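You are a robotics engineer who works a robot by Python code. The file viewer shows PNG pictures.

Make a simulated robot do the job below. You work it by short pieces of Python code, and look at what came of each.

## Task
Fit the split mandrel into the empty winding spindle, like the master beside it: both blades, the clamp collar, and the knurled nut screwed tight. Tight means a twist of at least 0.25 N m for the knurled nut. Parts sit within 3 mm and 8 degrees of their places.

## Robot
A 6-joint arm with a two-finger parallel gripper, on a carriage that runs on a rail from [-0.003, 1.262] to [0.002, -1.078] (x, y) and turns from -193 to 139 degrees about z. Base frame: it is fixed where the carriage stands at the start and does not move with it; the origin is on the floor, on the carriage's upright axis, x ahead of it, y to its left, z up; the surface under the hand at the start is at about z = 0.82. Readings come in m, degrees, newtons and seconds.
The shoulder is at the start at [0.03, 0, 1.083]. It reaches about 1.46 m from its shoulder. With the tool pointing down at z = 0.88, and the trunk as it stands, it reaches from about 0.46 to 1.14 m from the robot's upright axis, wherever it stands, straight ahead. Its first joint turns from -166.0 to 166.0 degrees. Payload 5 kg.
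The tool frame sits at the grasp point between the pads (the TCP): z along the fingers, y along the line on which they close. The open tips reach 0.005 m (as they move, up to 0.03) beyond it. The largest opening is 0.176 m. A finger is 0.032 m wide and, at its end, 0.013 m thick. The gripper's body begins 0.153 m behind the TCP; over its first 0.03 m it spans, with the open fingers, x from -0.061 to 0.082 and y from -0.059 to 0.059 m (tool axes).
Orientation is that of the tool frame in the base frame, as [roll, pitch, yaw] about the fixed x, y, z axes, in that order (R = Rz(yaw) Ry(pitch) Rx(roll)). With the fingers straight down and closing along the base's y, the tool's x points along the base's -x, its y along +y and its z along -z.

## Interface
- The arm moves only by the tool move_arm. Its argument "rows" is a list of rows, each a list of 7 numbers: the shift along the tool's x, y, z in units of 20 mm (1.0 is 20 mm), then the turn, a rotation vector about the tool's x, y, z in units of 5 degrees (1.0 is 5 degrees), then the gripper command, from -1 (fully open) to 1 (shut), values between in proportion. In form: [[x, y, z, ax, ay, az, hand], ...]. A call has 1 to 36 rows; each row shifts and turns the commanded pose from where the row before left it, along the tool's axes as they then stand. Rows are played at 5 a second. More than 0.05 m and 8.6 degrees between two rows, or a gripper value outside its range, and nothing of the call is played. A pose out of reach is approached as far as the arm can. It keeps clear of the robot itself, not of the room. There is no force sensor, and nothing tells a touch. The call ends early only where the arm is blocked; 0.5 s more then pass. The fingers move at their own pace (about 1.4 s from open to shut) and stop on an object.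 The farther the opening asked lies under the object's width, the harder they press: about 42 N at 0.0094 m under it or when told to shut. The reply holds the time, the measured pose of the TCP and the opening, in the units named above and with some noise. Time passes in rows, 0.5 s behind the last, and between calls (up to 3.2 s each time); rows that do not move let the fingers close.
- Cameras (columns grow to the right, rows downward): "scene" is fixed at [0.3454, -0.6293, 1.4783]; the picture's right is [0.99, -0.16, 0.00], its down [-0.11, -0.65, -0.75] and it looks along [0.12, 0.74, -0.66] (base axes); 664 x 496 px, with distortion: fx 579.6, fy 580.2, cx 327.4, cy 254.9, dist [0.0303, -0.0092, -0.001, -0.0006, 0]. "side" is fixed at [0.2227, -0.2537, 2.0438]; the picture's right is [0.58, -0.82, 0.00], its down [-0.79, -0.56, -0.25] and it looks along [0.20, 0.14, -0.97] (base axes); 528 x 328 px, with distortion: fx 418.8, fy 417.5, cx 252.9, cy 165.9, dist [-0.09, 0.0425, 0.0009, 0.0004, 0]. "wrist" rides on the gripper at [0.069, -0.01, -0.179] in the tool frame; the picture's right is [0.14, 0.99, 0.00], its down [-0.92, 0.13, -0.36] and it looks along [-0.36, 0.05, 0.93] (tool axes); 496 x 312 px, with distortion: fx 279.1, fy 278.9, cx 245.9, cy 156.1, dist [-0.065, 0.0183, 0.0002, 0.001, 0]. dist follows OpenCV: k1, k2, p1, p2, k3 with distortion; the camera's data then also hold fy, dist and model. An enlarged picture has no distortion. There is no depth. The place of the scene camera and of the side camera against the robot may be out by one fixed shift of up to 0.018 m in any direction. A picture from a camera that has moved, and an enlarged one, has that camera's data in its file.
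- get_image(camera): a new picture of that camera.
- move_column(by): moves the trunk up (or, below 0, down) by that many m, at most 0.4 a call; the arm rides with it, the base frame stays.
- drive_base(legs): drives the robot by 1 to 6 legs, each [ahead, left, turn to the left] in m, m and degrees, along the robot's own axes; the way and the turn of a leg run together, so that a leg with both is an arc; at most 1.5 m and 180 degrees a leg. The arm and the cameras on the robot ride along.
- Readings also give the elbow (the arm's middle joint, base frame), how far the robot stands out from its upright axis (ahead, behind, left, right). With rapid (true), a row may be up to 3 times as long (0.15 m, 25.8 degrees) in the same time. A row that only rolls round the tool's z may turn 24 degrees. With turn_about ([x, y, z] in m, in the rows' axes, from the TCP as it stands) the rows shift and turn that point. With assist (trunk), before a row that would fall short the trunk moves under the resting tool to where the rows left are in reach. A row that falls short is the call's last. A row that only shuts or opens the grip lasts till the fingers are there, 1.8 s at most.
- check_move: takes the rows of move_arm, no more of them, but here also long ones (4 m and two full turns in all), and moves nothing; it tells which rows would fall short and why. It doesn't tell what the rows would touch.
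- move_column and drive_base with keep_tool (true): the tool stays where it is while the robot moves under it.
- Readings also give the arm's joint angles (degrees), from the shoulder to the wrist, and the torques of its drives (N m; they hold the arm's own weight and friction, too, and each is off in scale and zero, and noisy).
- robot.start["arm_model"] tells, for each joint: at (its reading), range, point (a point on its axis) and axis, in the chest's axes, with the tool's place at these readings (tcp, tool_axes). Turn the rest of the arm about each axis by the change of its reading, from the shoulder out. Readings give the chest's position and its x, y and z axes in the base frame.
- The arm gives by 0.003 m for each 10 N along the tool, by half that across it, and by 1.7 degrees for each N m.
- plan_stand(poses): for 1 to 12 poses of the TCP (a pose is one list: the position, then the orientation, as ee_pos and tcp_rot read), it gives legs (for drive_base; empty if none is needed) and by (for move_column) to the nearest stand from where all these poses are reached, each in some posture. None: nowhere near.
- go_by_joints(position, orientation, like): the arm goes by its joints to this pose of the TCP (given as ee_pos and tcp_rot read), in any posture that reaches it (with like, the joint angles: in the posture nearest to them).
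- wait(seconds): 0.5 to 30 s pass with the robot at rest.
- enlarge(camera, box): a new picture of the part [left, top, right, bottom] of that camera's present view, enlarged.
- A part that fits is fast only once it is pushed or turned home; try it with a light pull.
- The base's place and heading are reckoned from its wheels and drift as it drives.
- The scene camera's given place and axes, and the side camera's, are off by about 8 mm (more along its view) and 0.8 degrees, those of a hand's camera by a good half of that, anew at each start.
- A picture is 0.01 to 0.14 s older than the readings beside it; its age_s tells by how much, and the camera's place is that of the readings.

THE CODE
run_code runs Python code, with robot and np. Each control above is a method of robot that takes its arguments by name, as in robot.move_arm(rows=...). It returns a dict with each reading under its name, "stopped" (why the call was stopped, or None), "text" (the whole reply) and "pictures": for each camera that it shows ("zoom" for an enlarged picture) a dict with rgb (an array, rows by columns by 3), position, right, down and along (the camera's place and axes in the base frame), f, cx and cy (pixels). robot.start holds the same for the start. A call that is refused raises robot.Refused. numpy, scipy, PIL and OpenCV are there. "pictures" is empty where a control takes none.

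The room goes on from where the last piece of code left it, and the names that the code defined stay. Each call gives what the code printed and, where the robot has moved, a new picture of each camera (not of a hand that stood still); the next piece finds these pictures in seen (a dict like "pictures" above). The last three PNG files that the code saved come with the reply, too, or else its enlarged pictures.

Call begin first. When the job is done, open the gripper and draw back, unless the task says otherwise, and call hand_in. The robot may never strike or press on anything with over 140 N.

Request:
begin()

```text
The code runs in /workdir/runs/start0.
time_s: 0.0
ee_pos: [0.5845, -0.0622, 1.1121]
tcp_rot: [180.0, 0.0, -180.0]
finger_gap: 0.1761
joint angles: [6.4, 10.9, 0.0, 118.9, 0.0, 50.1, -6.4]
joint torques: [0.99, -27.87, 2.51, -11.71, -0.05, 0.53, 0.03]
elbow: [0.1961, -0.0173, 1.713]
trunk travel left (down, up): [-0.05, 0.3]
robot x, y, heading: [0.0001, 0.0009, -0.0]
stands out: [0.645, 0.247, 1.492, 1.308]
chest position: [-0.0008, 0.0002, 1.082]
chest axes: [[1.0, 0.0, 0.0], [0.0, 1.0, 0.0], [0.0, 0.0, 1.0]]
at 0 s; pictures: scene, wrist, side
```

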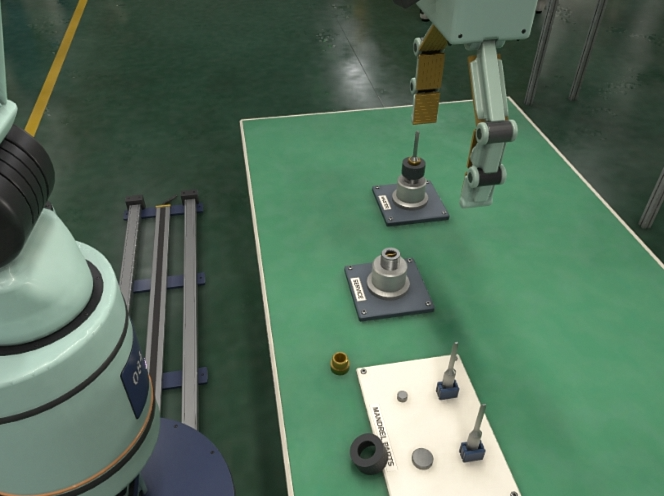

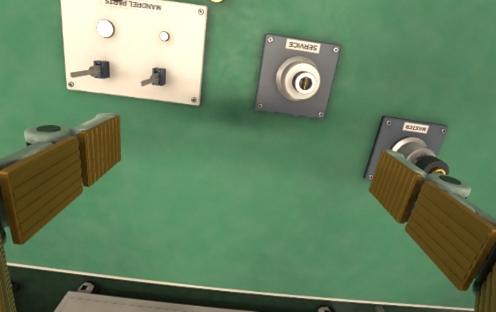

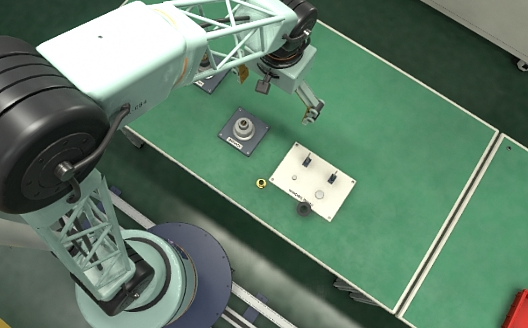

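```python
print(robot.start.keys())
print({k:v for k,v in robot.start.items() if k not in('pictures','text')})
from PIL import Image
def save(p,name): Image.fromarray(p['rgb']).save(name)
for i,b in enumerate([[360,120,470,230],[335,225,445,335],[320,330,520,496]]):
    r=robot.enlarge(camera='scene',box=b); p=r['pictures']['zoom']; save(p,f'z{i}.png'); print(p['rgb'].shape,{k:v for k,v in p.items() if k!='rgb'})
```

```text
dict_keys(['stopped', 'text', 'time_s', 'ee_pos', 'tcp_rot', 'finger_gap', 'joint angles', 'joint torques', 'elbow', 'trunk travel left (down, up)', 'robot x, y, heading', 'stands out', 'chest position', 'chest axes', 'pictures', 'arm_model'])
{'stopped': None, 'time_s': 0.0, 'ee_pos': [0.5845, -0.0622, 1.1121], 'tcp_rot': [180.0, 0.0, -180.0], 'finger_gap': 0.1761, 'joint angles': [6.4, 10.9, 0.0, 118.9, 0.0, 50.1, -6.4], 'joint torques': [0.99, -27.87, 2.51, -11.71, -0.05, 0.53, 0.03], 'elbow': [0.1961, -0.0173, 1.713], 'trunk travel left (down, up)': [-0.05, 0.3], 'robot x, y, heading': [0.0001, 0.0009, -0.0], 'stands out': [0.645, 0.247, 1.492, 1.308], 'chest position': [-0.0008, 0.0002, 1.082], 'chest axes': [[1.0, 0.0, 0.0], [0.0, 1.0, 0.0], [0.0, 0.0, 1.0]], 'arm_model': {'at': [6.35, 10.95, 0.0, 118.91, 0.03, 50.13, -6.38], 'range': [[-164.0, 164.0], [-84.0, 118.0], [0.0, 0.0], [2.0, 147.0], [-164.0, 164.0], [-115.0, 115.0], [-172.0, 172.0]], 'point': [[0.03, 0.0, -0.178], [0.03, 0.0, 0.0], [0.0668, -0.0041, 0.1913], [0.1965, -0.0185, 0.6292], [0.34, -0.0345, 0.5673], [0.5841, -0.0617, 0.3623], [0.5841, -0.0617, 0.2923]], 'axis': [[0.0, 0.0, -1.0], [0.1106, 0.9939, 0.0], [0.0, 0.0, 0.0], [0.1106, 0.9939, 0.0], [0.763, -0.0849, -0.6408], [0.111, 0.9938, 0.0004], [0.0003, 0.0004, -1.0]], 'slides': [False, False, False, False, False, False, False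], 'tcp': [0.5842, -0.0616, 0.0293], 'tool_axes': [[-1.0, -0.0001, -0.0003], [-0.0001, 1.0, 0.0004], [0.0003, 0.0004, -1.0]]}}
(498, 664, 3) {'position': array([ 0.3454, -0.6293,  1.4783]), 'right': array([ 0.9867, -0.1628,  0.    ]), 'down': array([-0.1074, -0.651 , -0.7515]), 'along': array([ 0.1223,  0.7415, -0.6598]), 'f': 2632.4, 'cx': -65.2, 'cy': 610.4, 'age_s': 0.032}
(498, 664, 3) {'position': array([ 0.3454, -0.6293,  1.4783]), 'right': array([ 0.9867, -0.1628,  0.    ]), 'down': array([-0.1074, -0.651 , -0.7515]), 'along': array([ 0.1223,  0.7415, -0.6598]), 'f': 2628.5, 'cx': 48.3, 'cy': 135.3, 'age_s': 0.032}
(498, 664, 3) {'position': array([ 0.3454, -0.6293,  1.4783]), 'right': array([ 0.9867, -0.1628,  0.    ]), 'down': array([-0.1074, -0.651 , -0.7515]), 'along': array([ 0.1223,  0.7415, -0.6598]), 'f': 1748.4, 'cx': 53.4, 'cy': -225.9, 'age_s': 0.032}
at 0 s; pictures: z0.png, z1.png, z2.png
```

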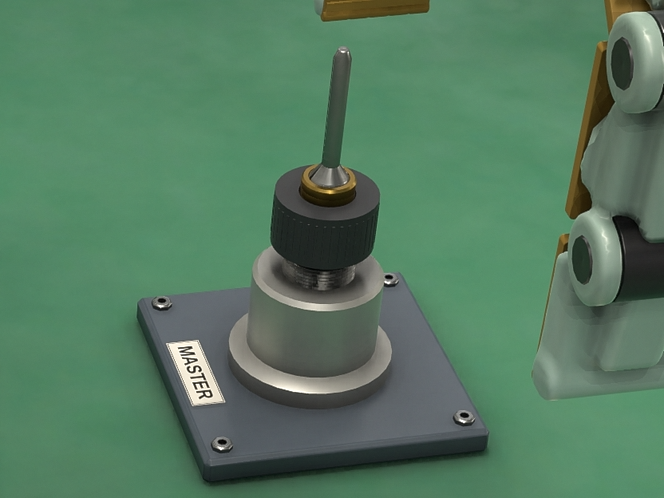

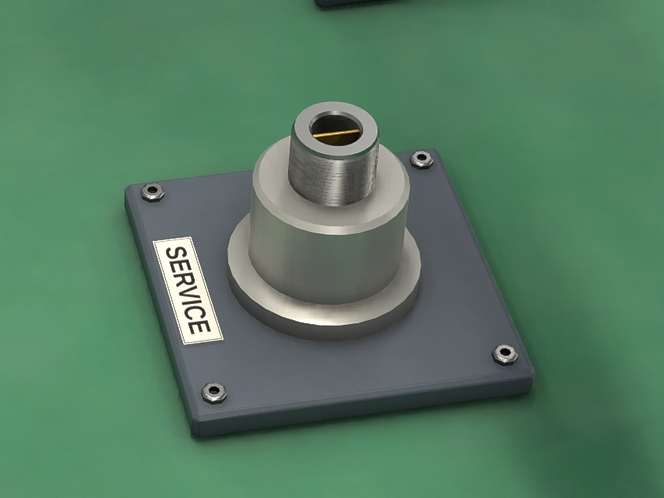

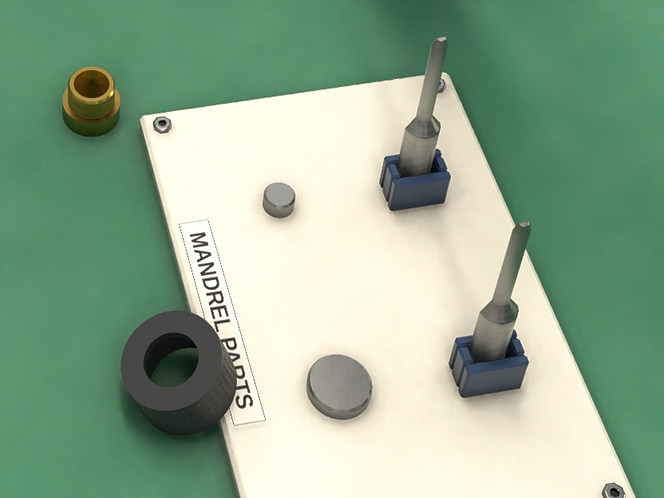

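```python
def Z(cam,box,name=None):
    r=robot.enlarge(camera=cam,box=box); p=r['pictures']['zoom']
    if name: save(p,name)
    return p
a=Z('scene',[330,415,410,485],'z0.png')
b=Z('scene',[420,335,500,405],'z1.png')
c=Z('side',[245,135,365,225],'z2.png')
```

```text
at 0 s; pictures: z0.png, z1.png, z2.png
```

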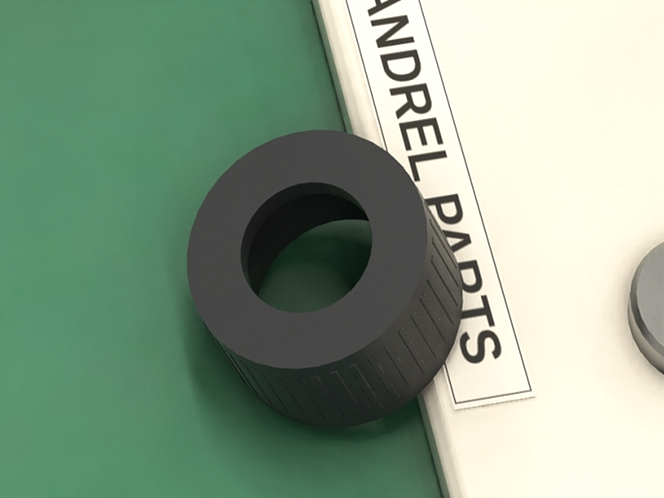

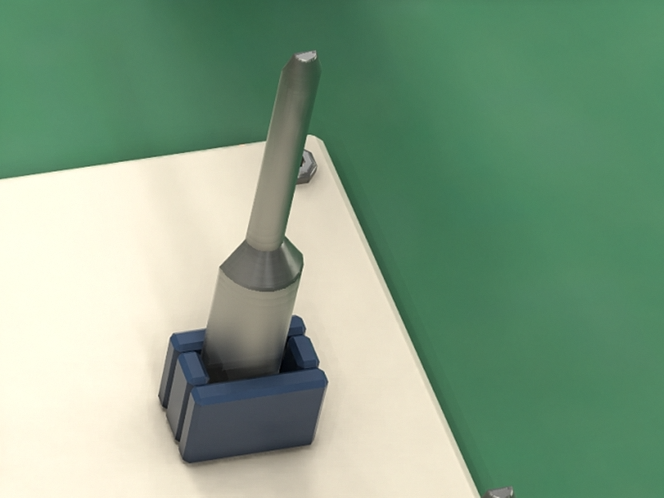

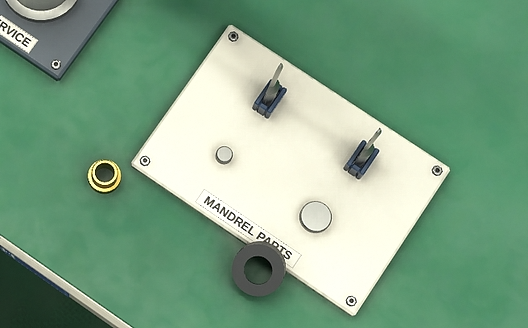

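```python
a=Z('wrist',[60,40,180,110],'z0.png')
b=Z('wrist',[265,50,335,105],'z1.png')
c=Z('scene',[385,125,445,215],'z2.png')
```

```text
at 0 s; pictures: z0.png, z1.png, z2.png
```

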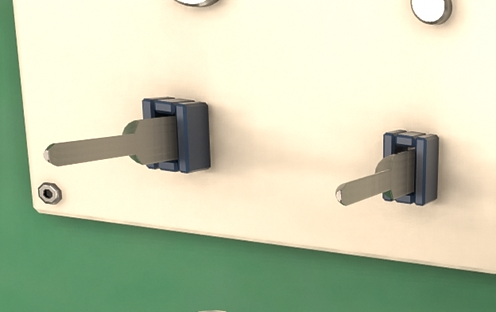

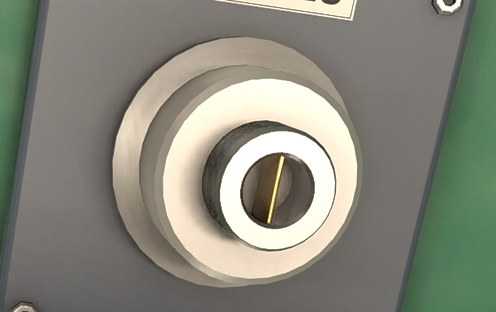

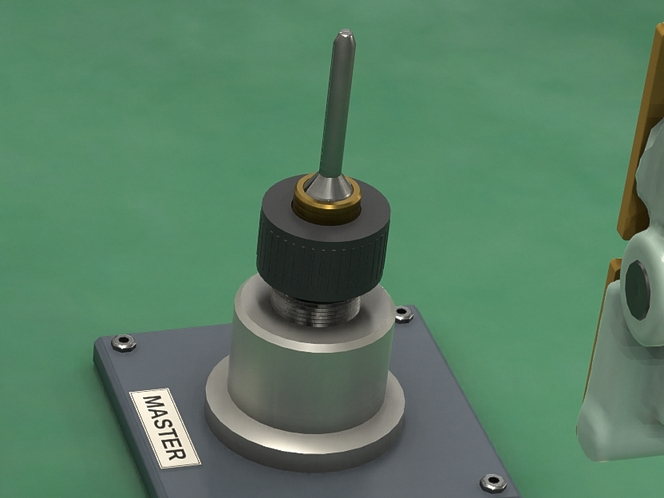

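```python
import cv2, os
from scipy.spatial.transform import Rotation as Rot
from scipy.optimize import least_squares
np.set_printoptions(precision=4,suppress=True,linewidth=150)
S=robot.start['pictures']
for c in S: print(c,{k:v for k,v in S[c].items() if k!='rgb'})
def Rm(rpy): return Rot.from_euler('xyz',rpy,degrees=True).as_matrix()
def camR(p):
    M=np.array([p['right'],p['down'],p['along']],float).T
    u,s,vt=np.linalg.svd(M); return u@vt
def Kd(p):
    K=np.array([[p['f'],0,p['cx']],[0,p.get('fy',p['f']),p['cy']],[0,0,1.]])
    return K,np.array(p.get('dist',[0,0,0,0,0]),float)
def ray(p,uv):
    K,d=Kd(p); x=cv2.undistortPoints(np.array([[uv]],float),K,d)[0,0]
    v=camR(p)@np.array([x[0],x[1],1]); return np.array(p['position'],float),v/np.linalg.norm(v)
def proj(p,X):
    K,d=Kd(p); X=np.atleast_2d(X); Xc=(X-np.array(p['position']))@camR(p)
    return cv2.projectPoints(Xc.reshape(-1,1,3).astype(float),np.zeros(3),np.zeros(3),K,d)[0].reshape(-1,2)
def onz(p,uv,z):
    o,v=ray(p,uv); return o+v*(z-o[2])/v[2]
def tri(obs):
    A=np.zeros((3,3));b=np.zeros(3);rs=[ray(p,uv) for p,uv in obs]
    for o,v in rs:
        M=np.eye(3)-np.outer(v,v);A+=M;b+=M@o
    X=np.linalg.solve(A,b)
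    return X,np.array([np.linalg.norm(np.cross(X-o,v)) for o,v in rs])
print('service top',tri([(S['scene'],(390,252)),(S['wrist'],(305,82)),(S['side'],(243,121))]))
print('blade1 tip',tri([(S['scene'],(457,343)),(S['wrist'],(141,84)),(S['side'],(309,150))]))
print('blade2 tip',tri([(S['scene'],(484,404)),(S['wrist'],(72,74)),(S['side'],(332,165))]))
print('collar',tri([(S['scene'],(340,357)),(S['side'],(261,183))]))
print('nut',tri([(S['scene'],(367,450)),(S['side'],(304,210))]))
print('master tip',tri([(S['scene'],(417,133)),(S['wrist'],(480,176))]),onz(S['scene'],(410,196),0.83))
print('tray screw',tri([(S['scene'],(363,371)),(S['wrist'],(201,12)),(S['side'],(273,172))]))
```

```text
scene {'position': array([ 0.3454, -0.6293,  1.4783]), 'right': array([ 0.9867, -0.1628,  0.    ]), 'down': array([-0.1074, -0.651 , -0.7515]), 'along': array([ 0.1223,  0.7415, -0.6598]), 'f': 579.6, 'cx': 327.4, 'cy': 254.9, 'fy': 580.2, 'dist': array([ 0.0303, -0.0092, -0.001 , -0.0006,  0.    ]), 'model': 'radial', 'age_s': 0.032}
wrist {'position': array([ 0.5157, -0.0709,  1.2921]), 'right': array([-0.1387,  0.9903, -0.0014]), 'down': array([0.9226, 0.1297, 0.3632]), 'along': array([ 0.3598,  0.0492, -0.9317]), 'f': 279.1, 'cx': 245.9, 'cy': 156.1, 'fy': 278.9, 'dist': array([-0.065 ,  0.0183,  0.0002,  0.001 ,  0.    ]), 'model': 'radial', 'age_s': 0.045}
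side {'position': array([ 0.2227, -0.2537,  2.0438]), 'right': array([ 0.5781, -0.8159,  0.    ]), 'down': array([-0.7905, -0.5601, -0.2479]), 'along': array([ 0.2022,  0.1433, -0.9688]), 'f': 418.8, 'cx': 252.9, 'cy': 165.9, 'fy': 417.5, 'dist': array([-0.09  ,  0.0425,  0.0009,  0.0004,  0.    ]), 'model': 'radial', 'age_s': 0.039}
service top (array([0.5505, 0.016 , 0.8978]), array([0.0022, 0.0029, 0.005 ]))
blade1 tip (array([ 0.5786, -0.1953,  0.9297]), array([0.0033, 0.0043, 0.0069]))
blade2 tip (array([ 0.5781, -0.2791,  0.9321]), array([0.0086, 0.0086, 0.0145]))
collar (array([ 0.4461, -0.1248,  0.8373]), array([0.0003, 0.0003]))
nut (array([ 0.4518, -0.2726,  0.8429]), array([0.0006, 0.0006]))
master tip (array([0.6437, 0.2689, 0.9526]), array([0.0138, 0.0138])) [0.6495 0.242  0.83  ]
tray screw (array([ 0.4808, -0.1422,  0.8334]), array([0.009 , 0.0077, 0.0155]))
at 0 s; pictures: none, as the robot has not moved
```

```python
rs=[robot.wait(seconds=0.5) for i in range(6)]
for r in rs: print(r['ee_pos'],r['tcp_rot'],r['finger_gap'],r['joint angles'],r['joint torques'])
print(rs[-1]['text'])
```

```text
[0.5846, -0.0622, 1.1121] [180.0, 0.0, -180.0] 0.1761 [6.3, 11.0, 0.0, 118.9, 0.0, 50.1, -6.4] [1.32, -28.23, 2.56, -11.35, -0.05, 0.6, -0.04]
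[0.5845, -0.0622, 1.1121] [180.0, 0.0, -180.0] 0.1761 [6.4, 10.9, 0.0, 118.9, 0.0, 50.1, -6.4] [0.47, -27.96, 2.26, -11.71, -0.12, 0.47, 0.04]
[0.5845, -0.0622, 1.1121] [180.0, 0.0, -180.0] 0.1761 [6.4, 10.9, 0.0, 118.9, 0.0, 50.1, -6.4] [0.64, -27.94, 2.32, -11.82, 0.02, 0.5, 0.06]
[0.5845, -0.0622, 1.1121] [180.0, 0.0, -180.0] 0.1761 [6.4, 10.9, 0.0, 118.9, 0.0, 50.1, -6.4] [1.18, -27.56, 2.6, -12.01, -0.08, 0.48, 0.1]
[0.5845, -0.0622, 1.1121] [180.0, 0.0, -180.0] 0.1761 [6.4, 10.9, 0.0, 118.9, 0.0, 50.1, -6.4] [0.56, -27.33, 2.26, -11.51, -0.12, 0.44, 0.06]
[0.5845, -0.0622, 1.1121] [180.0, 0.0, -180.0] 0.1761 [6.4, 10.9, 0.0, 118.9, 0.0, 50.1, -6.4] [0.36, -27.84, 2.05, -12.23, -0.03, 0.42, 0.06]
time_s: 3.1
ee_pos: [0.5845, -0.0622, 1.1121]
tcp_rot: [180.0, 0.0, -180.0]
finger_gap: 0.1761
joint angles: [6.4, 10.9, 0.0, 118.9, 0.0, 50.1, -6.4]
joint torques: [0.36, -27.84, 2.05, -12.23, -0.03, 0.42, 0.06]
elbow: [0.1961, -0.0173, 1.713]
trunk travel left (down, up): [-0.05, 0.3]
robot x, y, heading: [0.0001, 0.0009, -0.0]
stands out: [0.645, 0.247, 1.492, 1.308]
chest position: [-0.0008, 0.0002, 1.082]
chest axes: [[1.0, 0.0, 0.0], [0.0, 1.0, 0.0], [0.0, 0.0, 1.0]]
at 3 s; pictures: scene, wrist, side
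```

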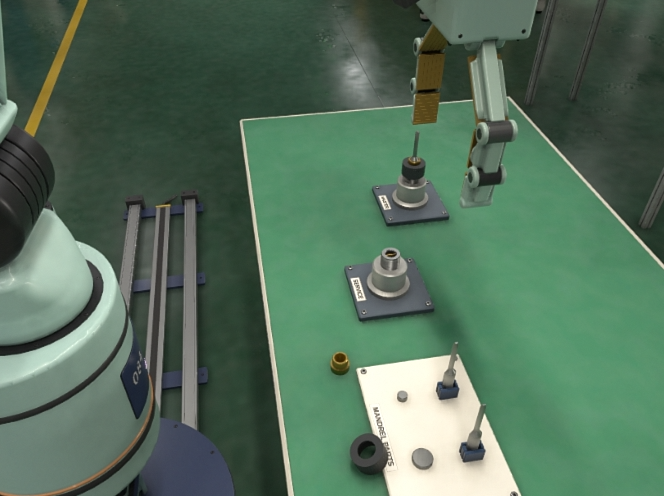

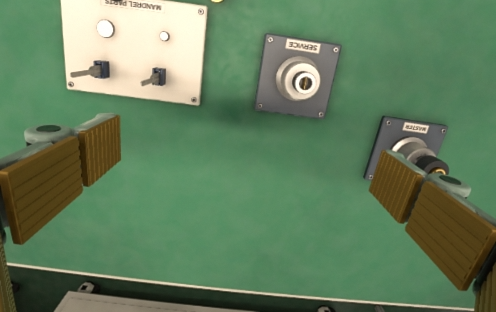

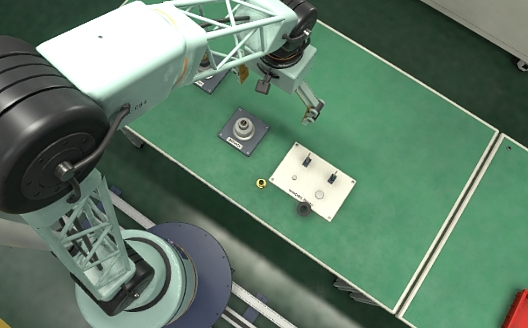

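```python
R0=np.diag([-1.,1,-1])
def Rz(a): return Rot.from_euler('z',a,degrees=True).as_matrix()
def Rd(psi,tilt=0,roll=0):
    # psi about base z; tilt about tool y; roll about tool x
    return Rz(psi)@R0@Rot.from_euler('y',tilt,degrees=True).as_matrix()@Rot.from_euler('x',roll,degrees=True).as_matrix()
class St: pass
st=St(); st.p=np.array([0.5845,-0.0622,1.1121]); st.R=R0.copy(); st.g=-1.; st.r=rs[-1]
def mkrows(p0,Ra,p1,Rb,g,step=0.02,astep=6.,rv=None):
    if rv is None: rv=Rot.from_matrix(Ra.T@Rb).as_rotvec()
    ang=np.degrees(np.linalg.norm(rv)); d=p1-p0
    n=int(max(1,np.ceil(np.linalg.norm(d)/step-1e-9),np.ceil(ang/astep-1e-9)))
    rows=[];R=Ra.copy();dR=Rot.from_rotvec(rv/n).as_matrix()
    for i in range(n):
        rows.append(list(map(float,list(R.T@d/n/0.02)+list(np.degrees(rv)/n/5)+[g])));R=R@dR
    return rows
def play(rows):
    for i in range(0,len(rows),36):
        ch=rows[i:i+36]
        r=robot.move_arm(rows=ch); st.r=r
        for w in ch:
            st.p=st.p+st.R@np.array(w[:3])*0.02; st.R=st.R@Rot.from_rotvec(np.radians(np.array(w[3:6])*5)).as_matrix(); st.g=w[6]
        if r['stopped']:
            print('STOPPED',r['stopped'],r['text']); st.p=np.array(r['ee_pos']); st.R=Rm(r['tcp_rot']); raise RuntimeError('stopped')
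    return r
def err(r=None):
    r=r or st.r
    return (np.array(r['ee_pos'])-st.p)*1000, np.degrees(Rot.from_matrix(Rm(r['tcp_rot'])@st.R.T).as_rotvec())
def rep(tag=''):
    e,a=err(); r=st.r
    print(tag,'pos',r['ee_pos'],'err',e.round(1),a.round(2),'gap',r['finger_gap'],'j',r['joint angles'],'tq',r['joint torques'])
def mv(p=None,R=None,g=None,step=0.02,astep=6.,hold=0,v=True,rv=None):
    p=st.p if p is None else np.array(p,float); R=st.R if R is None else R; g=st.g if g is None else g
    rows=mkrows(st.p,st.R,p,R,g,step,astep,rv)+[[0,0,0,0,0,0,g]]*hold
    r=play(rows)
    if v: rep()
    return r
def pic(cam='wrist'):
    r=robot.get_image(camera=cam); p=dict(r['pictures'][cam]); 
    p['ee']=np.array(r.get('ee_pos',st.r['ee_pos'])); p['Rt']=Rm(r.get('tcp_rot',st.r['tcp_rot'])); return p
r=mv([0.55,0.016,1.03],hold=2)
print(r['pictures'].keys())
r=robot.get_image(camera='wrist'); print(r.keys(), r['text'])
r=robot.enlarge(camera='wrist',box=[200,50,300,120]); print(r.keys(), r['text'])
```

```text
pos [0.5495, 0.0165, 1.0303] err [-0.5  0.5  0.3] [-0.2 -0.1 -0. ] gap 0.1761 j [-2.0, 13.2, 0.0, 128.4, -0.3, 38.3, 2.2] tq [0.26, -27.5, 2.57, -9.8, -0.33, 0.66, 0.31]
dict_keys([])
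dict_keys(['stopped', 'text', 'taken', 'pictures']) taken
dict_keys(['stopped', 'text', '4.37 times; it has an f, cx and cy of its own', 'pictures']) 4.37 times; it has an f, cx and cy of its own
at 5 s; pictures: scene, wrist, side, 020_zoom.png
```

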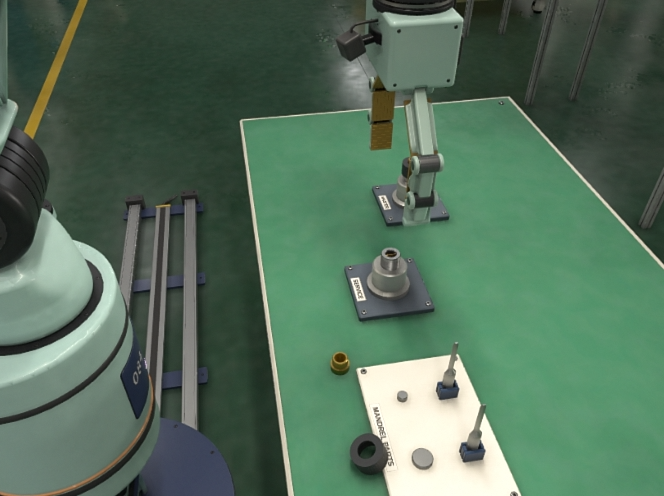

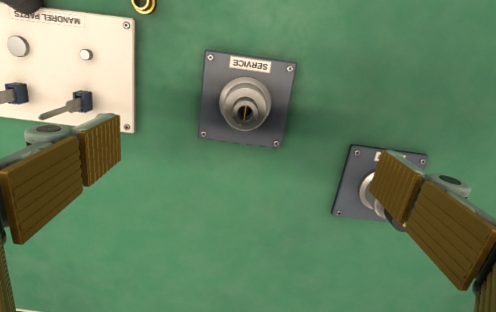

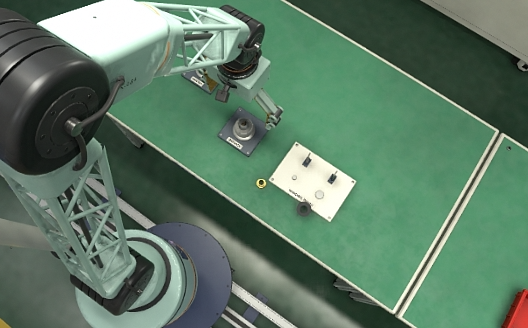

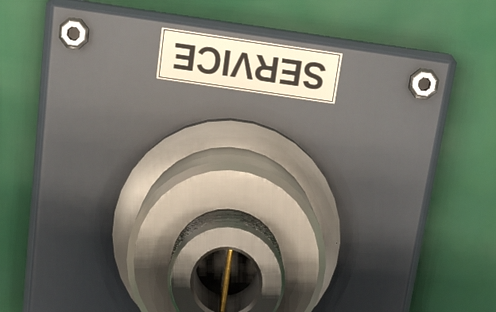

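```python
w0=S['wrist']; w1=seen['wrist']
P={}
for k,(a,b) in enumerate(zip([(271,39),(335,48),(260,106),(321,114),(201,12),(194,100)],[(209,57),(291,69),(203,133),(277,144),(126,25),(127,127)])):
    X,e=tri([(w0,a),(w1,b)]); print(X,e); P[k]=X
zz=0.832
for k,b in enumerate([(209,57),(291,69),(203,133),(277,144),(126,25),(127,127)]): P[k]=onz(w1,b,zz)
P[6]=onz(w0,(71,84),zz); P[7]=P[6]+P[4]-P[5]
print(P)
def zoomat(cam,uv,half=41.3,asp=None):
    W,H={'wrist':(496,312),'scene':(664,496),'side':(528,328)}[cam]
    hw=half; hh=half*H/W
    u=min(max(uv[0],hw),W-hw); v=min(max(uv[1],hh),H-hh)
    r=robot.enlarge(camera=cam,box=[int(round(u-hw)),int(round(v-hh)),int(round(u+hw)),int(round(v+hh))])
    return dict(r['pictures']['zoom'])
def mosaic(ims,cols,name,scale=1):
    h=max(i.shape[0] for i in ims); w=max(i.shape[1] for i in ims); rows=(len(ims)+cols-1)//cols
    M=np.zeros((rows*h,cols*w,3),np.uint8)
    for k,i in enumerate(ims): M[k//cols*h:k//cols*h+i.shape[0],k%cols*w:k%cols*w+i.shape[1]]=i
    if scale!=1: M=cv2.resize(M,None,fx=scale,fy=scale,interpolation=cv2.INTER_CUBIC)
    Image.fromarray(M).save(name)
views=[]
def grab():
    w=pic('wrist'); d={'w':w,'z':{},'r':st.r}
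    for k,X in P.items():
        uv=proj(w,X)[0]
        Xc=(X-w['position'])@camR(w)
        if Xc[2]>0 and 12<uv[0]<484 and 12<uv[1]<300 and abs(Xc[0]/Xc[2])<1.1: d['z'][k]=zoomat('wrist',uv)
    views.append(d); return d
grab()
for p,R in [([0.56,-0.10,1.03],Rd(0)),([0.55,-0.08,1.03],Rd(45)),([0.55,-0.04,1.03],Rd(90)),([0.53,-0.06,1.03],Rd(140))]:
    mv(p,R,hold=4); grab()
mosaic([v['w']['rgb'] for v in views],2,'m.png')
```

```text
[ 0.4977 -0.0366  0.8493] [0.0003 0.0003]
[0.4969 0.0682 0.828 ] [0.0025 0.0025]
[ 0.6006 -0.0365  0.8371] [0.0004 0.0004]
[0.6009 0.0675 0.8365] [0.0015 0.0015]
[ 0.4738 -0.1447  0.8364] [0. 0.]
[ 0.6067 -0.1446  0.8347] [0.0003 0.0003]
{0: array([ 0.4988, -0.0386,  0.832 ]), 1: array([0.4988, 0.0691, 0.832 ]), 2: array([ 0.6019, -0.0373,  0.832 ]), 3: array([0.6035, 0.0693, 0.832 ]), 4: array([ 0.4737, -0.1465,  0.832 ]), 5: array([ 0.6078, -0.1456,  0.832 ]), 6: array([ 0.6069, -0.3507,  0.832 ]), 7: array([ 0.4728, -0.3516,  0.832 ])}
 pos [0.5601, -0.0984, 1.0302] err [0.1 1.6 0.2] [-0.  0. -0.] gap 0.1761 j [10.6, 14.7, 0.0, 126.3, 0.0, 39.0, -10.6] tq [0.74, -29.2, 2.59, -9.64, -0.16, 0.4, 0.08]
 pos [0.5505, -0.0798, 1.0295] err [ 0.5  0.2 -0.5] [ 0.14 -0.14  0.  ] gap 0.1761 j [8.8, 13.7, 0.0, 127.9, 0.1, 38.2, -54.0] tq [0.92, -27.88, 2.48, -9.99, 0.0, 0.62, 0.14]
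 pos [0.5493, -0.0395, 1.0314] err [-0.7  0.5  1.4] [-0.1  0.2 -0. ] gap 0.1761 j [4.3, 13.4, 0.0, 128.2, -0.2, 38.5, -94.1] tq [0.35, -27.69, 2.67, -10.3, 0.0, 0.57, 0.09]
 pos [0.5304, -0.0592, 1.0305] err [0.4 0.8 0.5] [-0.05 -0.22  0.2 ] gap 0.1761 j [6.9, 12.0, 0.0, 130.3, 0.2, 37.5, -147.2] tq [0.26, -25.88, 2.33, -9.87, -0.17, 0.5, 0.16]
at 15 s; pictures: scene, wrist, side, m.png
```

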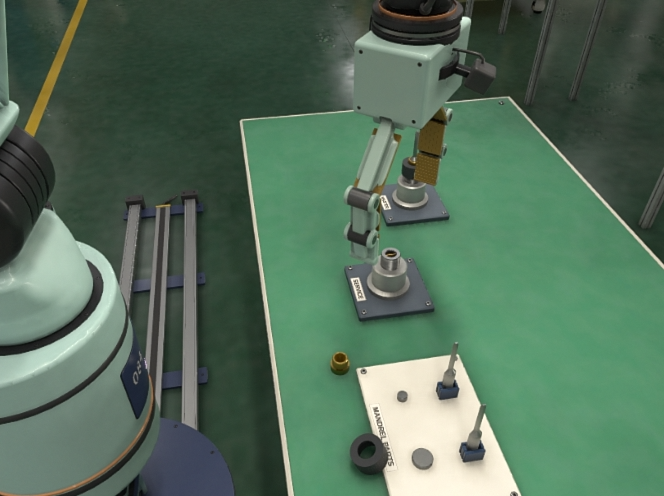

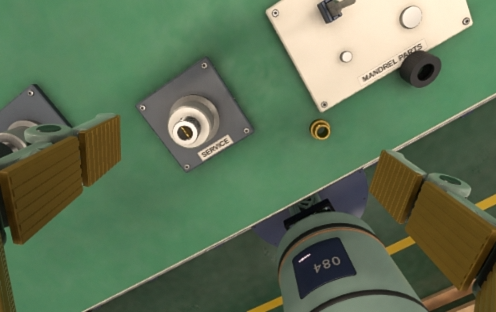

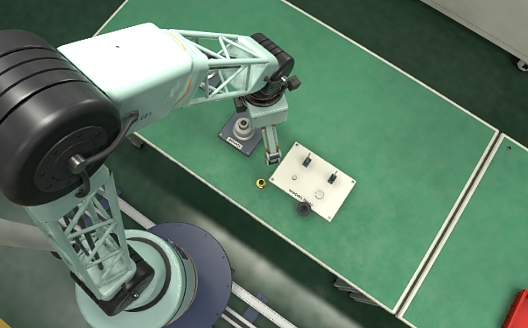

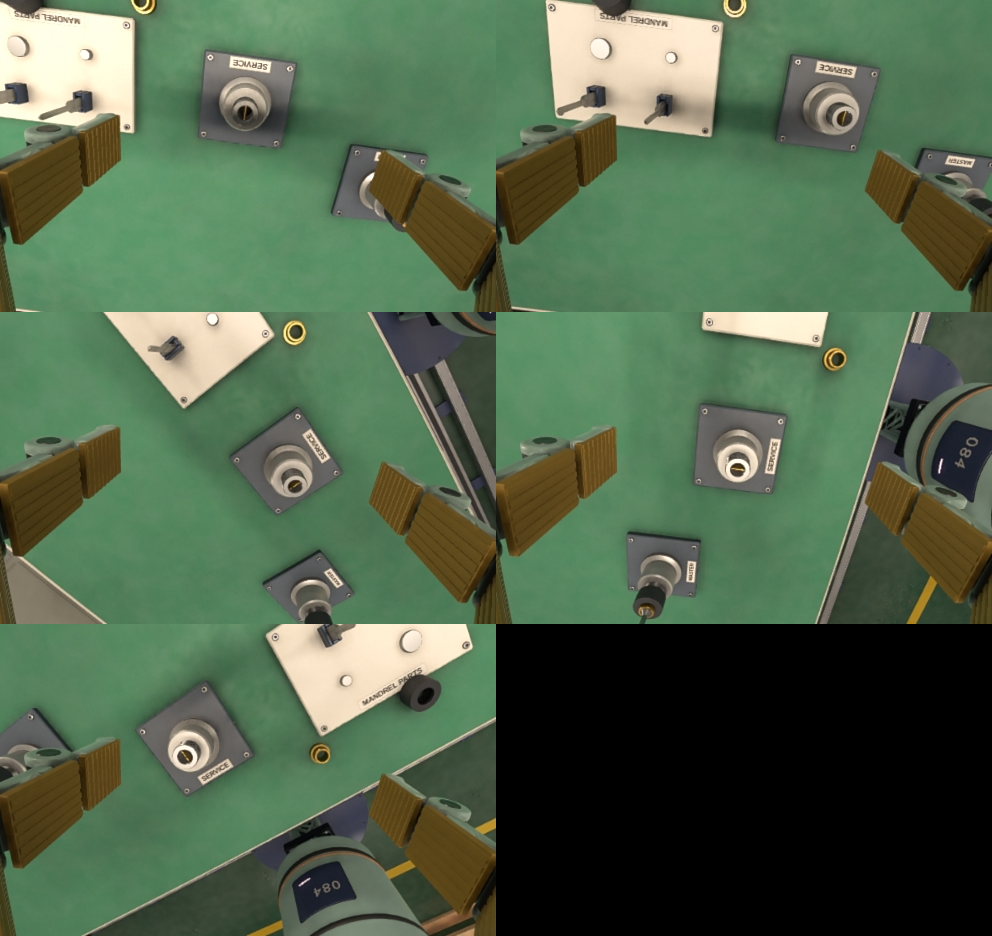

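```python
for p,R in [([0.56,-0.06,1.05],Rd(60,tilt=0,roll=15)),([0.58,-0.06,1.05],Rd(0,tilt=-20)),([0.56,-0.06,1.04],Rd(0,tilt=20)),([0.55,-0.10,1.05],Rd(-45,roll=-15)),([0.55,-0.12,1.02],Rd(-90)),([0.55,-0.05,1.03],Rd(-90,tilt=15)),([0.53,-0.1,1.03],Rd(-140))]:
    mv(p,R,hold=4); grab()
mosaic([v['w']['rgb'] for v in views[5:]],2,'m.png')
ims=[]
for v in views:
    for k in range(8):
        if k in v['z']:
            z=v['z'][k]; uv=proj(z,P[k])[0]
            ims.append(cv2.getRectSubPix(z['rgb'],(110,110),tuple(map(float,uv))))
        else: ims.append(np.zeros((110,110,3),np.uint8))
mosaic(ims,8,'m2.png')
```

```text
pos [0.56, -0.0591, 1.0501] err [0.  0.9 0.1] [ 0.26 -0.15  0.  ] gap 0.1761 j [2.1, 8.1, 0.0, 134.9, -16.6, 24.5, -47.7] tq [0.74, -23.43, 2.23, -9.26, -0.33, -0.22, 0.09]
 pos [0.5789, -0.0583, 1.0499] err [-1.1  1.7 -0.1] [ 0.19 -0.1   0.07] gap 0.1761 j [7.8, 7.7, 0.0, 137.0, 10.6, 15.6, -17.5] tq [1.12, -23.11, 2.31, -10.18, 0.2, -0.69, -0.02]
 pos [0.5608, -0.0581, 1.0403] err [0.8 1.9 0.3] [ 0.28 -0.2  -0.1 ] gap 0.1761 j [5.3, 22.6, 0.0, 114.2, -1.8, 62.9, -4.2] tq [0.57, -35.74, 2.44, -9.46, 0.0, 1.67, 0.16]
 pos [0.5505, -0.0975, 1.05] err [0.5 2.5 0. ] [-0.14 -0.14 -0.1 ] gap 0.1761 j [19.1, 10.3, 0.0, 131.6, 24.7, 33.8, 5.9] tq [0.61, -25.16, 2.92, -9.85, 0.45, 0.42, 0.07]
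 pos [0.5507, -0.1191, 1.0209] err [0.7 0.9 0.9] [ 0.2 -0.1 -0. ] gap 0.1761 j [13.0, 15.0, 0.0, 127.4, 0.4, 37.6, 76.7] tq [0.68, -29.35, 3.04, -8.94, 0.01, 0.5, -0.06]
 pos [0.5502, -0.0492, 1.0307] err [0.2 0.8 0.7] [0.  0.  0.1] gap 0.1761 j [14.5, 15.4, 0.0, 127.0, 21.3, 43.5, 59.2] tq [1.43, -29.48, 2.64, -9.2, 0.78, 0.87, 0.01]
 pos [0.5289, -0.0994, 1.0303] err [-1.1  0.6  0.3] [-0.15 -0.13  0.1 ] gap 0.1761 j [11.1, 12.5, 0.0, 129.7, -0.3, 37.7, 129.0] tq [0.04, -26.77, 2.56, -9.5, -0.17, 0.54, 0.12]
at 33 s; pictures: scene, wrist, side, m.png, m2.png
```

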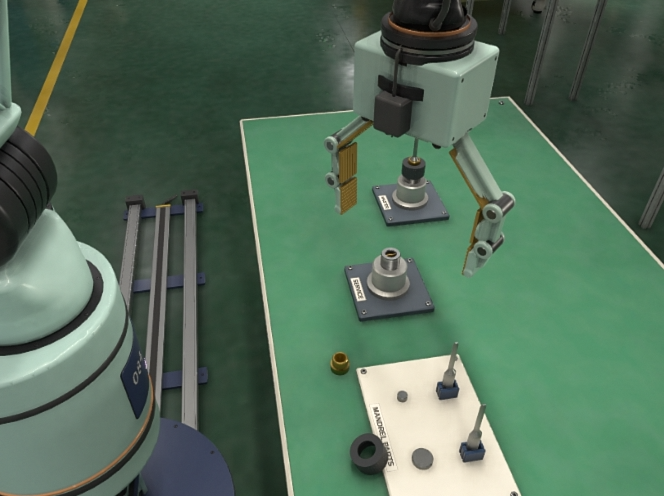

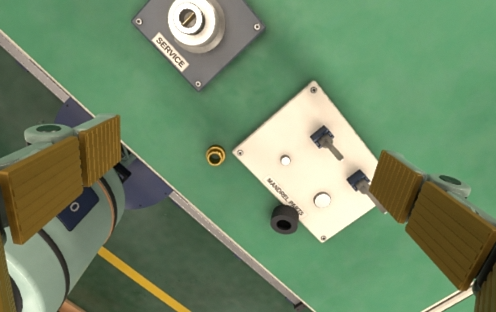

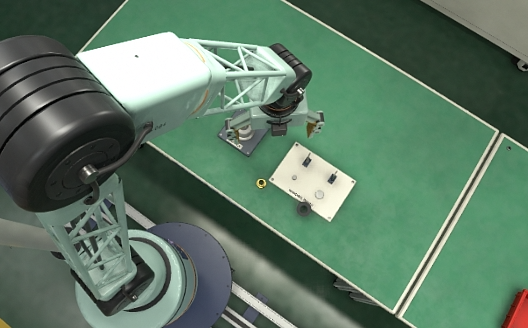

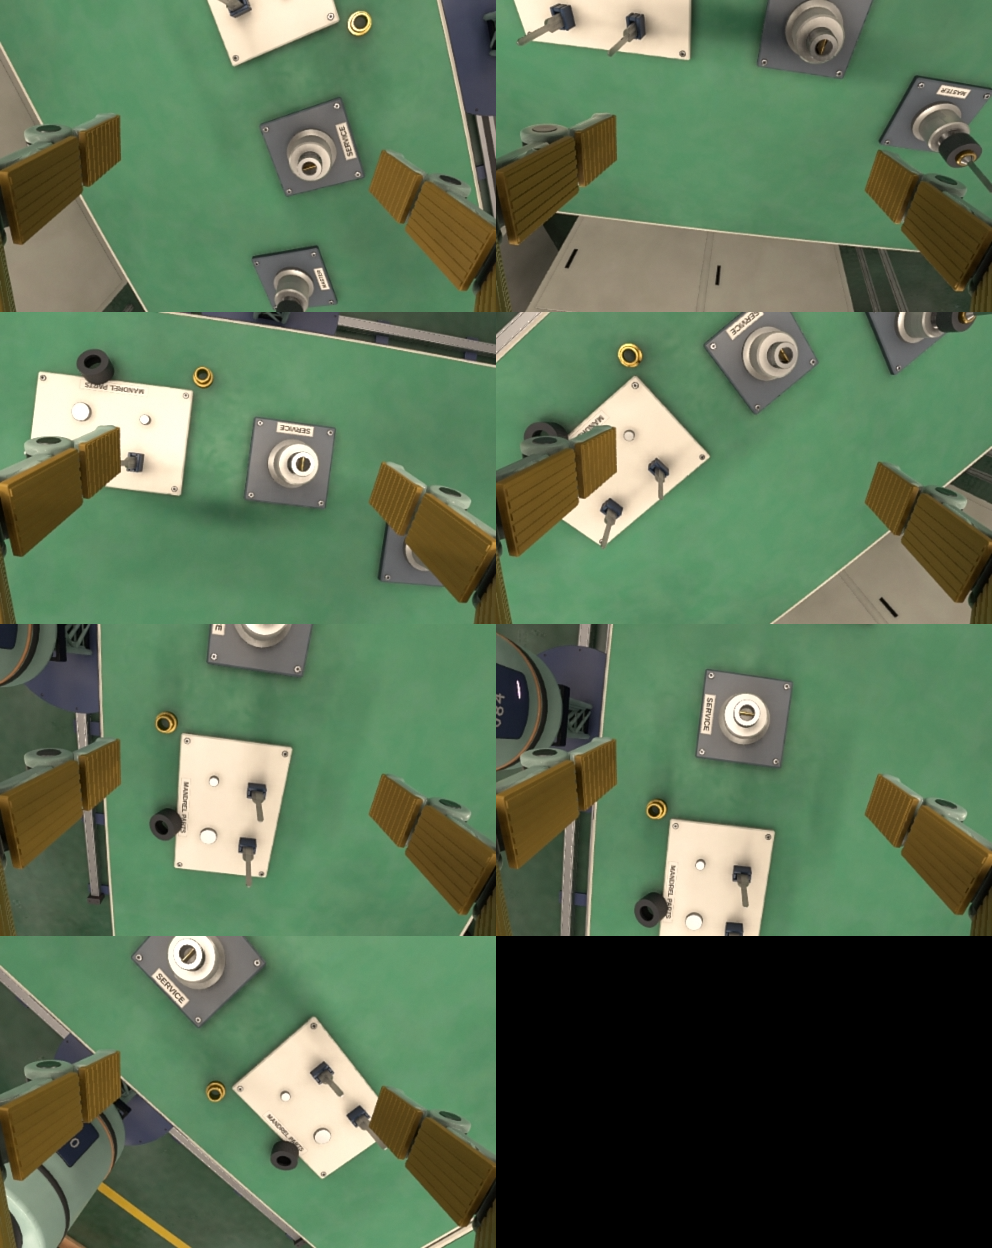

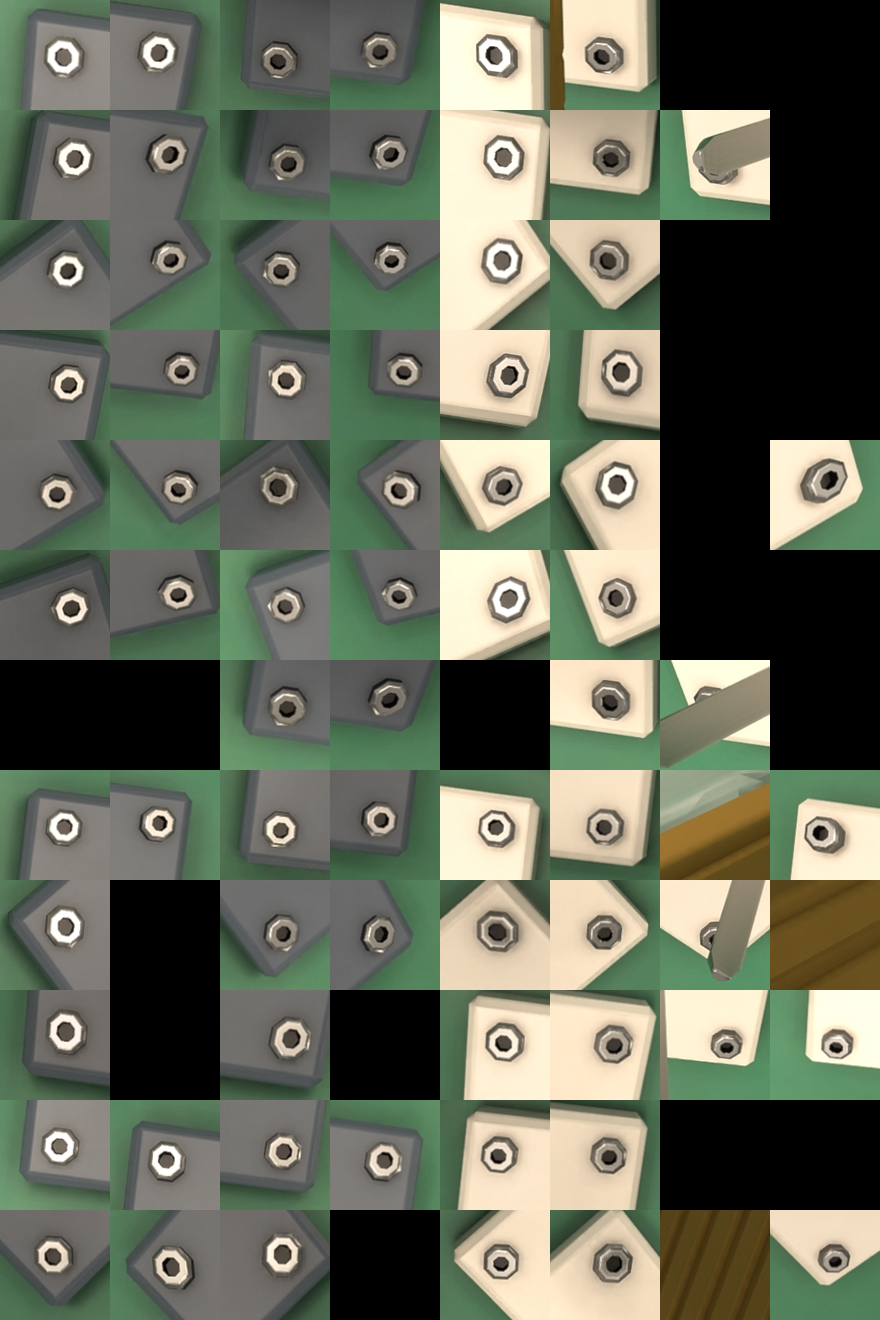

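```python
def detect(z,uv,rad=30):
    g=cv2.cvtColor(z['rgb'],cv2.COLOR_RGB2GRAY).astype(np.float32)
    yy,xx=np.mgrid[-14:15,-14:15]; rr=np.hypot(xx,yy)
    k1=(rr<=6).astype(np.float32);k2=((rr>=9)&(rr<=12)).astype(np.float32)
    a=cv2.filter2D(g,-1,k1/k1.sum());b=cv2.filter2D(g,-1,k2/k2.sum())
    s=(b-a)/(b+a+1)
    Y,X=np.mgrid[:g.shape[0],:g.shape[1]]; s[np.hypot(X-uv[0],Y-uv[1])>rad]=-9
    y,x=np.unravel_index(s.argmax(),s.shape)
    th=(np.median(g[np.hypot(X-x,Y-y)<5])+np.median(g[(np.hypot(X-x,Y-y)>9)&(np.hypot(X-x,Y-y)<12)]))/2
    m=((g<th)&(np.hypot(X-x,Y-y)<12)).astype(np.uint8)
    m=cv2.morphologyEx(m,cv2.MORPH_OPEN,np.ones((3,3),np.uint8))
    n,l=cv2.connectedComponents(m,connectivity=4); 
    if l[y,x]==0: return None,0,0
    mm=l==l[y,x]
    return np.array([X[mm].mean(),Y[mm].mean()]),s[y,x],mm.sum()
obs=[]
bad={(1,6),(6,6),(7,6),(8,6),(8,7),(11,6)}
for i,v in enumerate(views):
    for k,z in v['z'].items():
        if (i,k) in bad or k==6: continue
        c,s,n=detect(z,proj(z,P[k])[0])
        if c is not None and s>0.15: obs.append((i,k,z,c))
        else: print('skip',i,k,s,n)
def corr(p,D):
    q=dict(p); R=camR(p); q['position']=np.array(p['position'])+R@D[:3]; R2=R@Rot.from_rotvec(D[3:6]).as_matrix()
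    q['right'],q['down'],q['along']=R2.T; return q
keys=sorted(set(o[1] for o in obs))
def res(x,o2=None):
    D=x[:6]; out=[]
    for i,k,z,c in (o2 or obs):
        X=x[6+3*keys.index(k):9+3*keys.index(k)]
        out+=list(proj(corr(z,D),X)[0]-c)
    return np.array(out)
x0=np.r_[np.zeros(6),np.concatenate([P[k] for k in keys])]
sol=least_squares(res,x0,x_scale=0.001,loss='soft_l1')
print('D mm',sol.x[:3]*1000,'deg',np.degrees(sol.x[3:6])); print(sol.x[6:].reshape(-1,3))
rr=res(sol.x).reshape(-1,2); print('rms',np.sqrt((rr**2).mean()))
for i in range(len(views)):
    print(i,[(o[1],tuple(r.round(1))) for o,r in zip(obs,rr.tolist() and rr) if o[0]==i].__str__().replace('np.float64',''))
print(obs[0][2]['f'])
```

```text
D mm [-4.1442  0.873   6.4473] deg [ 0.2259  0.3764 -0.113 ]
[[ 0.4991 -0.0379  0.8323]
 [ 0.4981  0.0658  0.8296]
 [ 0.6019 -0.0371  0.8319]
 [ 0.6012  0.0656  0.8317]
 [ 0.4746 -0.1467  0.8303]
 [ 0.6076 -0.1457  0.83  ]
 [ 0.4761 -0.3505  0.8291]]
rms 3.005404731853065
0 [(0, ((0.3), (-8.6))), (1, ((3.8), (-9.6))), (2, ((0.5), (-7.3))), (3, ((0.8), (-7.3))), (4, ((0.2), (-9.1))), (5, ((-0.1), (-7.6)))]
1 [(0, ((-2.9), (2.6))), (1, ((-3.7), (1.2))), (2, ((-2.6), (1.9))), (3, ((-3.1), (2.2))), (4, ((-1.6), (1.8))), (5, ((-2.0), (1.5)))]
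2 [(0, ((-0.1), (5.9))), (1, ((0.2), (3.8))), (2, ((0.2), (5.7))), (3, ((0.2), (5.5))), (4, ((0.1), (7.4))), (5, ((1.0), (6.0)))]
3 [(0, ((-4.6), (1.6))), (1, ((-4.9), (2.9))), (2, ((-6.6), (1.2))), (3, ((-6.7), (3.3))), (4, ((-4.1), (0.1))), (5, ((-6.3), (0.4)))]
4 [(0, ((1.7), (1.2))), (1, ((0.6), (0.4))), (2, ((1.4), (0.6))), (3, ((1.4), (0.0))), (4, ((2.6), (1.4))), (5, ((1.3), (1.7))), (7, ((0.7), (0.9)))]
5 [(0, ((-1.3), (-1.0))), (1, ((0.3), (-1.0))), (2, ((-1.6), (-0.8))), (3, ((-1.5), (-0.2))), (4, ((-1.7), (0.0))), (5, ((-0.7), (-0.7)))]
6 [(2, ((-1.0), (-0.5))), (3, ((-0.9), (-0.6))), (5, ((-1.2), (-1.0)))]
7 [(0, ((1.4), (-1.3))), (1, ((2.5), (-1.2))), (2, ((1.7), (-0.4))), (3, ((2.2), (-0.0))), (4, ((0.6), (-2.0))), (5, ((0.8), (-0.3))), (7, ((-0.1), (-0.8)))]
8 [(0, ((-0.8), (-2.3))), (2, ((-0.0), (-2.2))), (3, ((0.0), (-2.6))), (4, ((-1.7), (-2.2))), (5, ((-0.1), (-1.0)))]
9 [(0, ((-1.4), (-0.6))), (2, ((-1.8), (-2.0))), (4, ((-1.1), (-1.2))), (5, ((-0.7), (-2.2))), (7, ((0.6), (-0.6)))]
10 [(0, ((0.9), (5.3))), (1, ((-0.0), (3.9))), (2, ((1.0), (3.7))), (3, ((-0.4), (4.5))), (4, ((0.9), (4.9))), (5, ((1.7), (3.9)))]
11 [(0, ((4.7), (-0.7))), (1, ((5.8), (-0.1))), (2, ((3.0), (-0.1))), (4, ((3.3), (-0.8))), (5, ((2.5), (-1.6))), (7, ((3.2), (-2.1)))]
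1610.6
at 33 s; pictures: none, as the robot has not moved
```

```python
for i,v in enumerate(views):
    w=v['w']; Rt=Rm(v['r']['tcp_rot']); e=np.array(v['r']['ee_pos'])
    zs=list(v['z'].values())
    print(i,(Rt.T@(w['position']-e)*1000).round(2),np.degrees(Rot.from_matrix(Rt.T@camR(w)).as_rotvec()).round(2),'spread',np.ptp([z['position'] for z in zs],axis=0)*1000,np.ptp([z['along'] for z in zs],axis=0), [z['age_s'] for z in zs][:3],(zs[0]['position']-w['position'])*1000)
# per-view rotation corrections
Xs=sol.x[6:].reshape(-1,3)
def res2(x):
    D=x[:6]; out=[]; Xs=x[6:6+3*len(keys)].reshape(-1,3); E=x[6+3*len(keys):].reshape(-1,6)
    for i,k,z,c in obs:
        out+=list((proj(corr(corr(z,D),E[i]),Xs[keys.index(k)])[0]-c)/0.4)
    out+=list((E[:,:3]/0.001).ravel())+list((E[:,3:]/np.radians(0.2)).ravel())
    return np.array(out)
sol2=least_squares(res2,np.r_[sol.x,np.zeros(6*len(views))],x_scale=0.001)
x=sol2.x;print('D',x[:3]*1000,np.degrees(x[3:6]));print(x[6:6+3*len(keys)].reshape(-1,3))
E=x[6+3*len(keys):].reshape(-1,6)
print('rms',np.sqrt(np.mean((res2(x)[:2*len(obs)]*0.4)**2)))
for i,v in enumerate(views):
    R=camR(v['w']); print(i,(R@E[i,:3]*1000).round(2),np.degrees(R@E[i,3:]).round(2),v['r']['joint angles'])
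```

```text
0 [  67.99   -9.33 -180.49] [-17.61 -15.16  81.01] spread [0. 0. 0.] [0. 0. 0.] [0.021, 0.021, 0.021] [0. 0. 0.]
1 [  68.9   -9.8 -179.3] [-17.46 -15.19  80.95] spread [0. 0. 0.] [0. 0. 0.] [0.044, 0.044, 0.044] [0. 0. 0.]
2 [  69.38  -10.47 -179.44] [-17.32 -15.13  80.92] spread [0. 0. 0.] [0. 0. 0.] [0.02, 0.02, 0.02] [0. 0. 0.]
3 [  68.81   -9.78 -177.12] [-17.36 -15.17  81.02] spread [0. 0. 0.] [0. 0. 0.] [0.028, 0.028, 0.028] [0. 0. 0.]
4 [  70.27   -9.53 -179.74] [-17.4  -15.36  81.02] spread [0. 0. 0.] [0. 0. 0.] [0.037, 0.037, 0.037] [0. 0. 0.]
5 [  67.62  -10.19 -179.12] [-17.44 -15.08  80.98] spread [0. 0. 0.] [0. 0. 0.] [0.016, 0.016, 0.016] [0. 0. 0.]
6 [  67.86   -8.88 -178.63] [-17.43 -15.21  81.03] spread [0. 0. 0.] [0. 0. 0.] [0.026, 0.026, 0.026] [0. 0. 0.]
7 [  68.68  -10.47 -178.44] [-17.45 -15.3   80.99] spread [0. 0. 0.] [0. 0. 0.] [0.034, 0.034, 0.034] [0. 0. 0.]
8 [  67.68  -10.44 -179.25] [-17.45 -15.1   81.17] spread [0. 0. 0.] [0. 0. 0.] [0.042, 0.042, 0.042] [0. 0. 0.]
9 [  69.53   -8.29 -179.17] [-17.44 -15.25  80.99] spread [0. 0. 0.] [0. 0. 0.] [0.018, 0.018, 0.018] [0. 0. 0.]
10 [  70.89   -9.16 -178.74] [-17.42 -15.28  81.14] spread [0. 0. 0.] [0. 0. 0.] [0.023, 0.023, 0.023] [0. 0. 0.]
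11 [  70.75   -9.34 -180.33] [-17.44 -15.33  81.08] spread [0. 0. 0.] [0. 0. 0.] [0.032, 0.032, 0.032] [0. 0. 0.]
D [-3.9921 -0.1951  5.3954] [0.0028 0.2814 0.171 ]
[[ 0.4993 -0.0376  0.8343]
 [ 0.4992  0.0647  0.8343]
 [ 0.6016 -0.0375  0.8343]
 [ 0.6015  0.0647  0.8345]
 [ 0.4744 -0.146   0.8322]
 [ 0.6069 -0.1458  0.8321]
 [ 0.4748 -0.3487  0.8321]]
rms 0.12932240615311946
0 [-0.52  0.08 -0.23] [-0.04  0.11 -0.05] [-2.0, 13.2, 0.0, 128.4, -0.3, 38.3, 2.2]
1 [ 0.24 -0.08 -0.25] [-0.   -0.01 -0.08] [10.6, 14.7, 0.0, 126.3, 0.0, 39.0, -10.6]
2 [ 0.15  0.73 -0.27] [ 0.1  -0.06 -0.  ] [8.8, 13.7, 0.0, 127.9, 0.1, 38.2, -54.0]
3 [ 0.53 -0.15  1.32] [ 0.08 -0.08 -0.02] [4.3, 13.4, 0.0, 128.2, -0.2, 38.5, -94.1]
4 [0.06 0.13 0.16] [-0.04  0.09 -0.02] [6.9, 12.0, 0.0, 130.3, 0.2, 37.5, -147.2]
5 [-0.01 -0.55 -0.31] [ 0.   -0.03 -0.08] [2.1, 8.1, 0.0, 134.9, -16.6, 24.5, -47.7]
6 [-0.01 -0.15  0.35] [-0.06 -0.03 -0.07] [7.8, 7.7, 0.0, 137.0, 10.6, 15.6, -17.5]
7 [-0.07  0.43  0.58] [0.05 0.11 0.  ] [5.3, 22.6, 0.0, 114.2, -1.8, 62.9, -4.2]
8 [-0.19  0.22  0.55] [0.01 0.   0.06] [19.1, 10.3, 0.0, 131.6, 24.7, 33.8, 5.9]
9 [-0.29  0.13 -0.38] [0.03 0.04 0.07] [13.0, 15.0, 0.0, 127.4, 0.4, 37.6, 76.7]
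10 [ 0.13 -0.55 -0.39] [-0.03 -0.08  0.09] [14.5, 15.4, 0.0, 127.0, 21.3, 43.5, 59.2]
11 [-0.04 -0.24 -1.12] [-0.02 -0.06  0.05] [11.1, 12.5, 0.0, 129.7, -0.3, 37.7, 129.0]
at 33 s; pictures: none, as the robot has not moved
```

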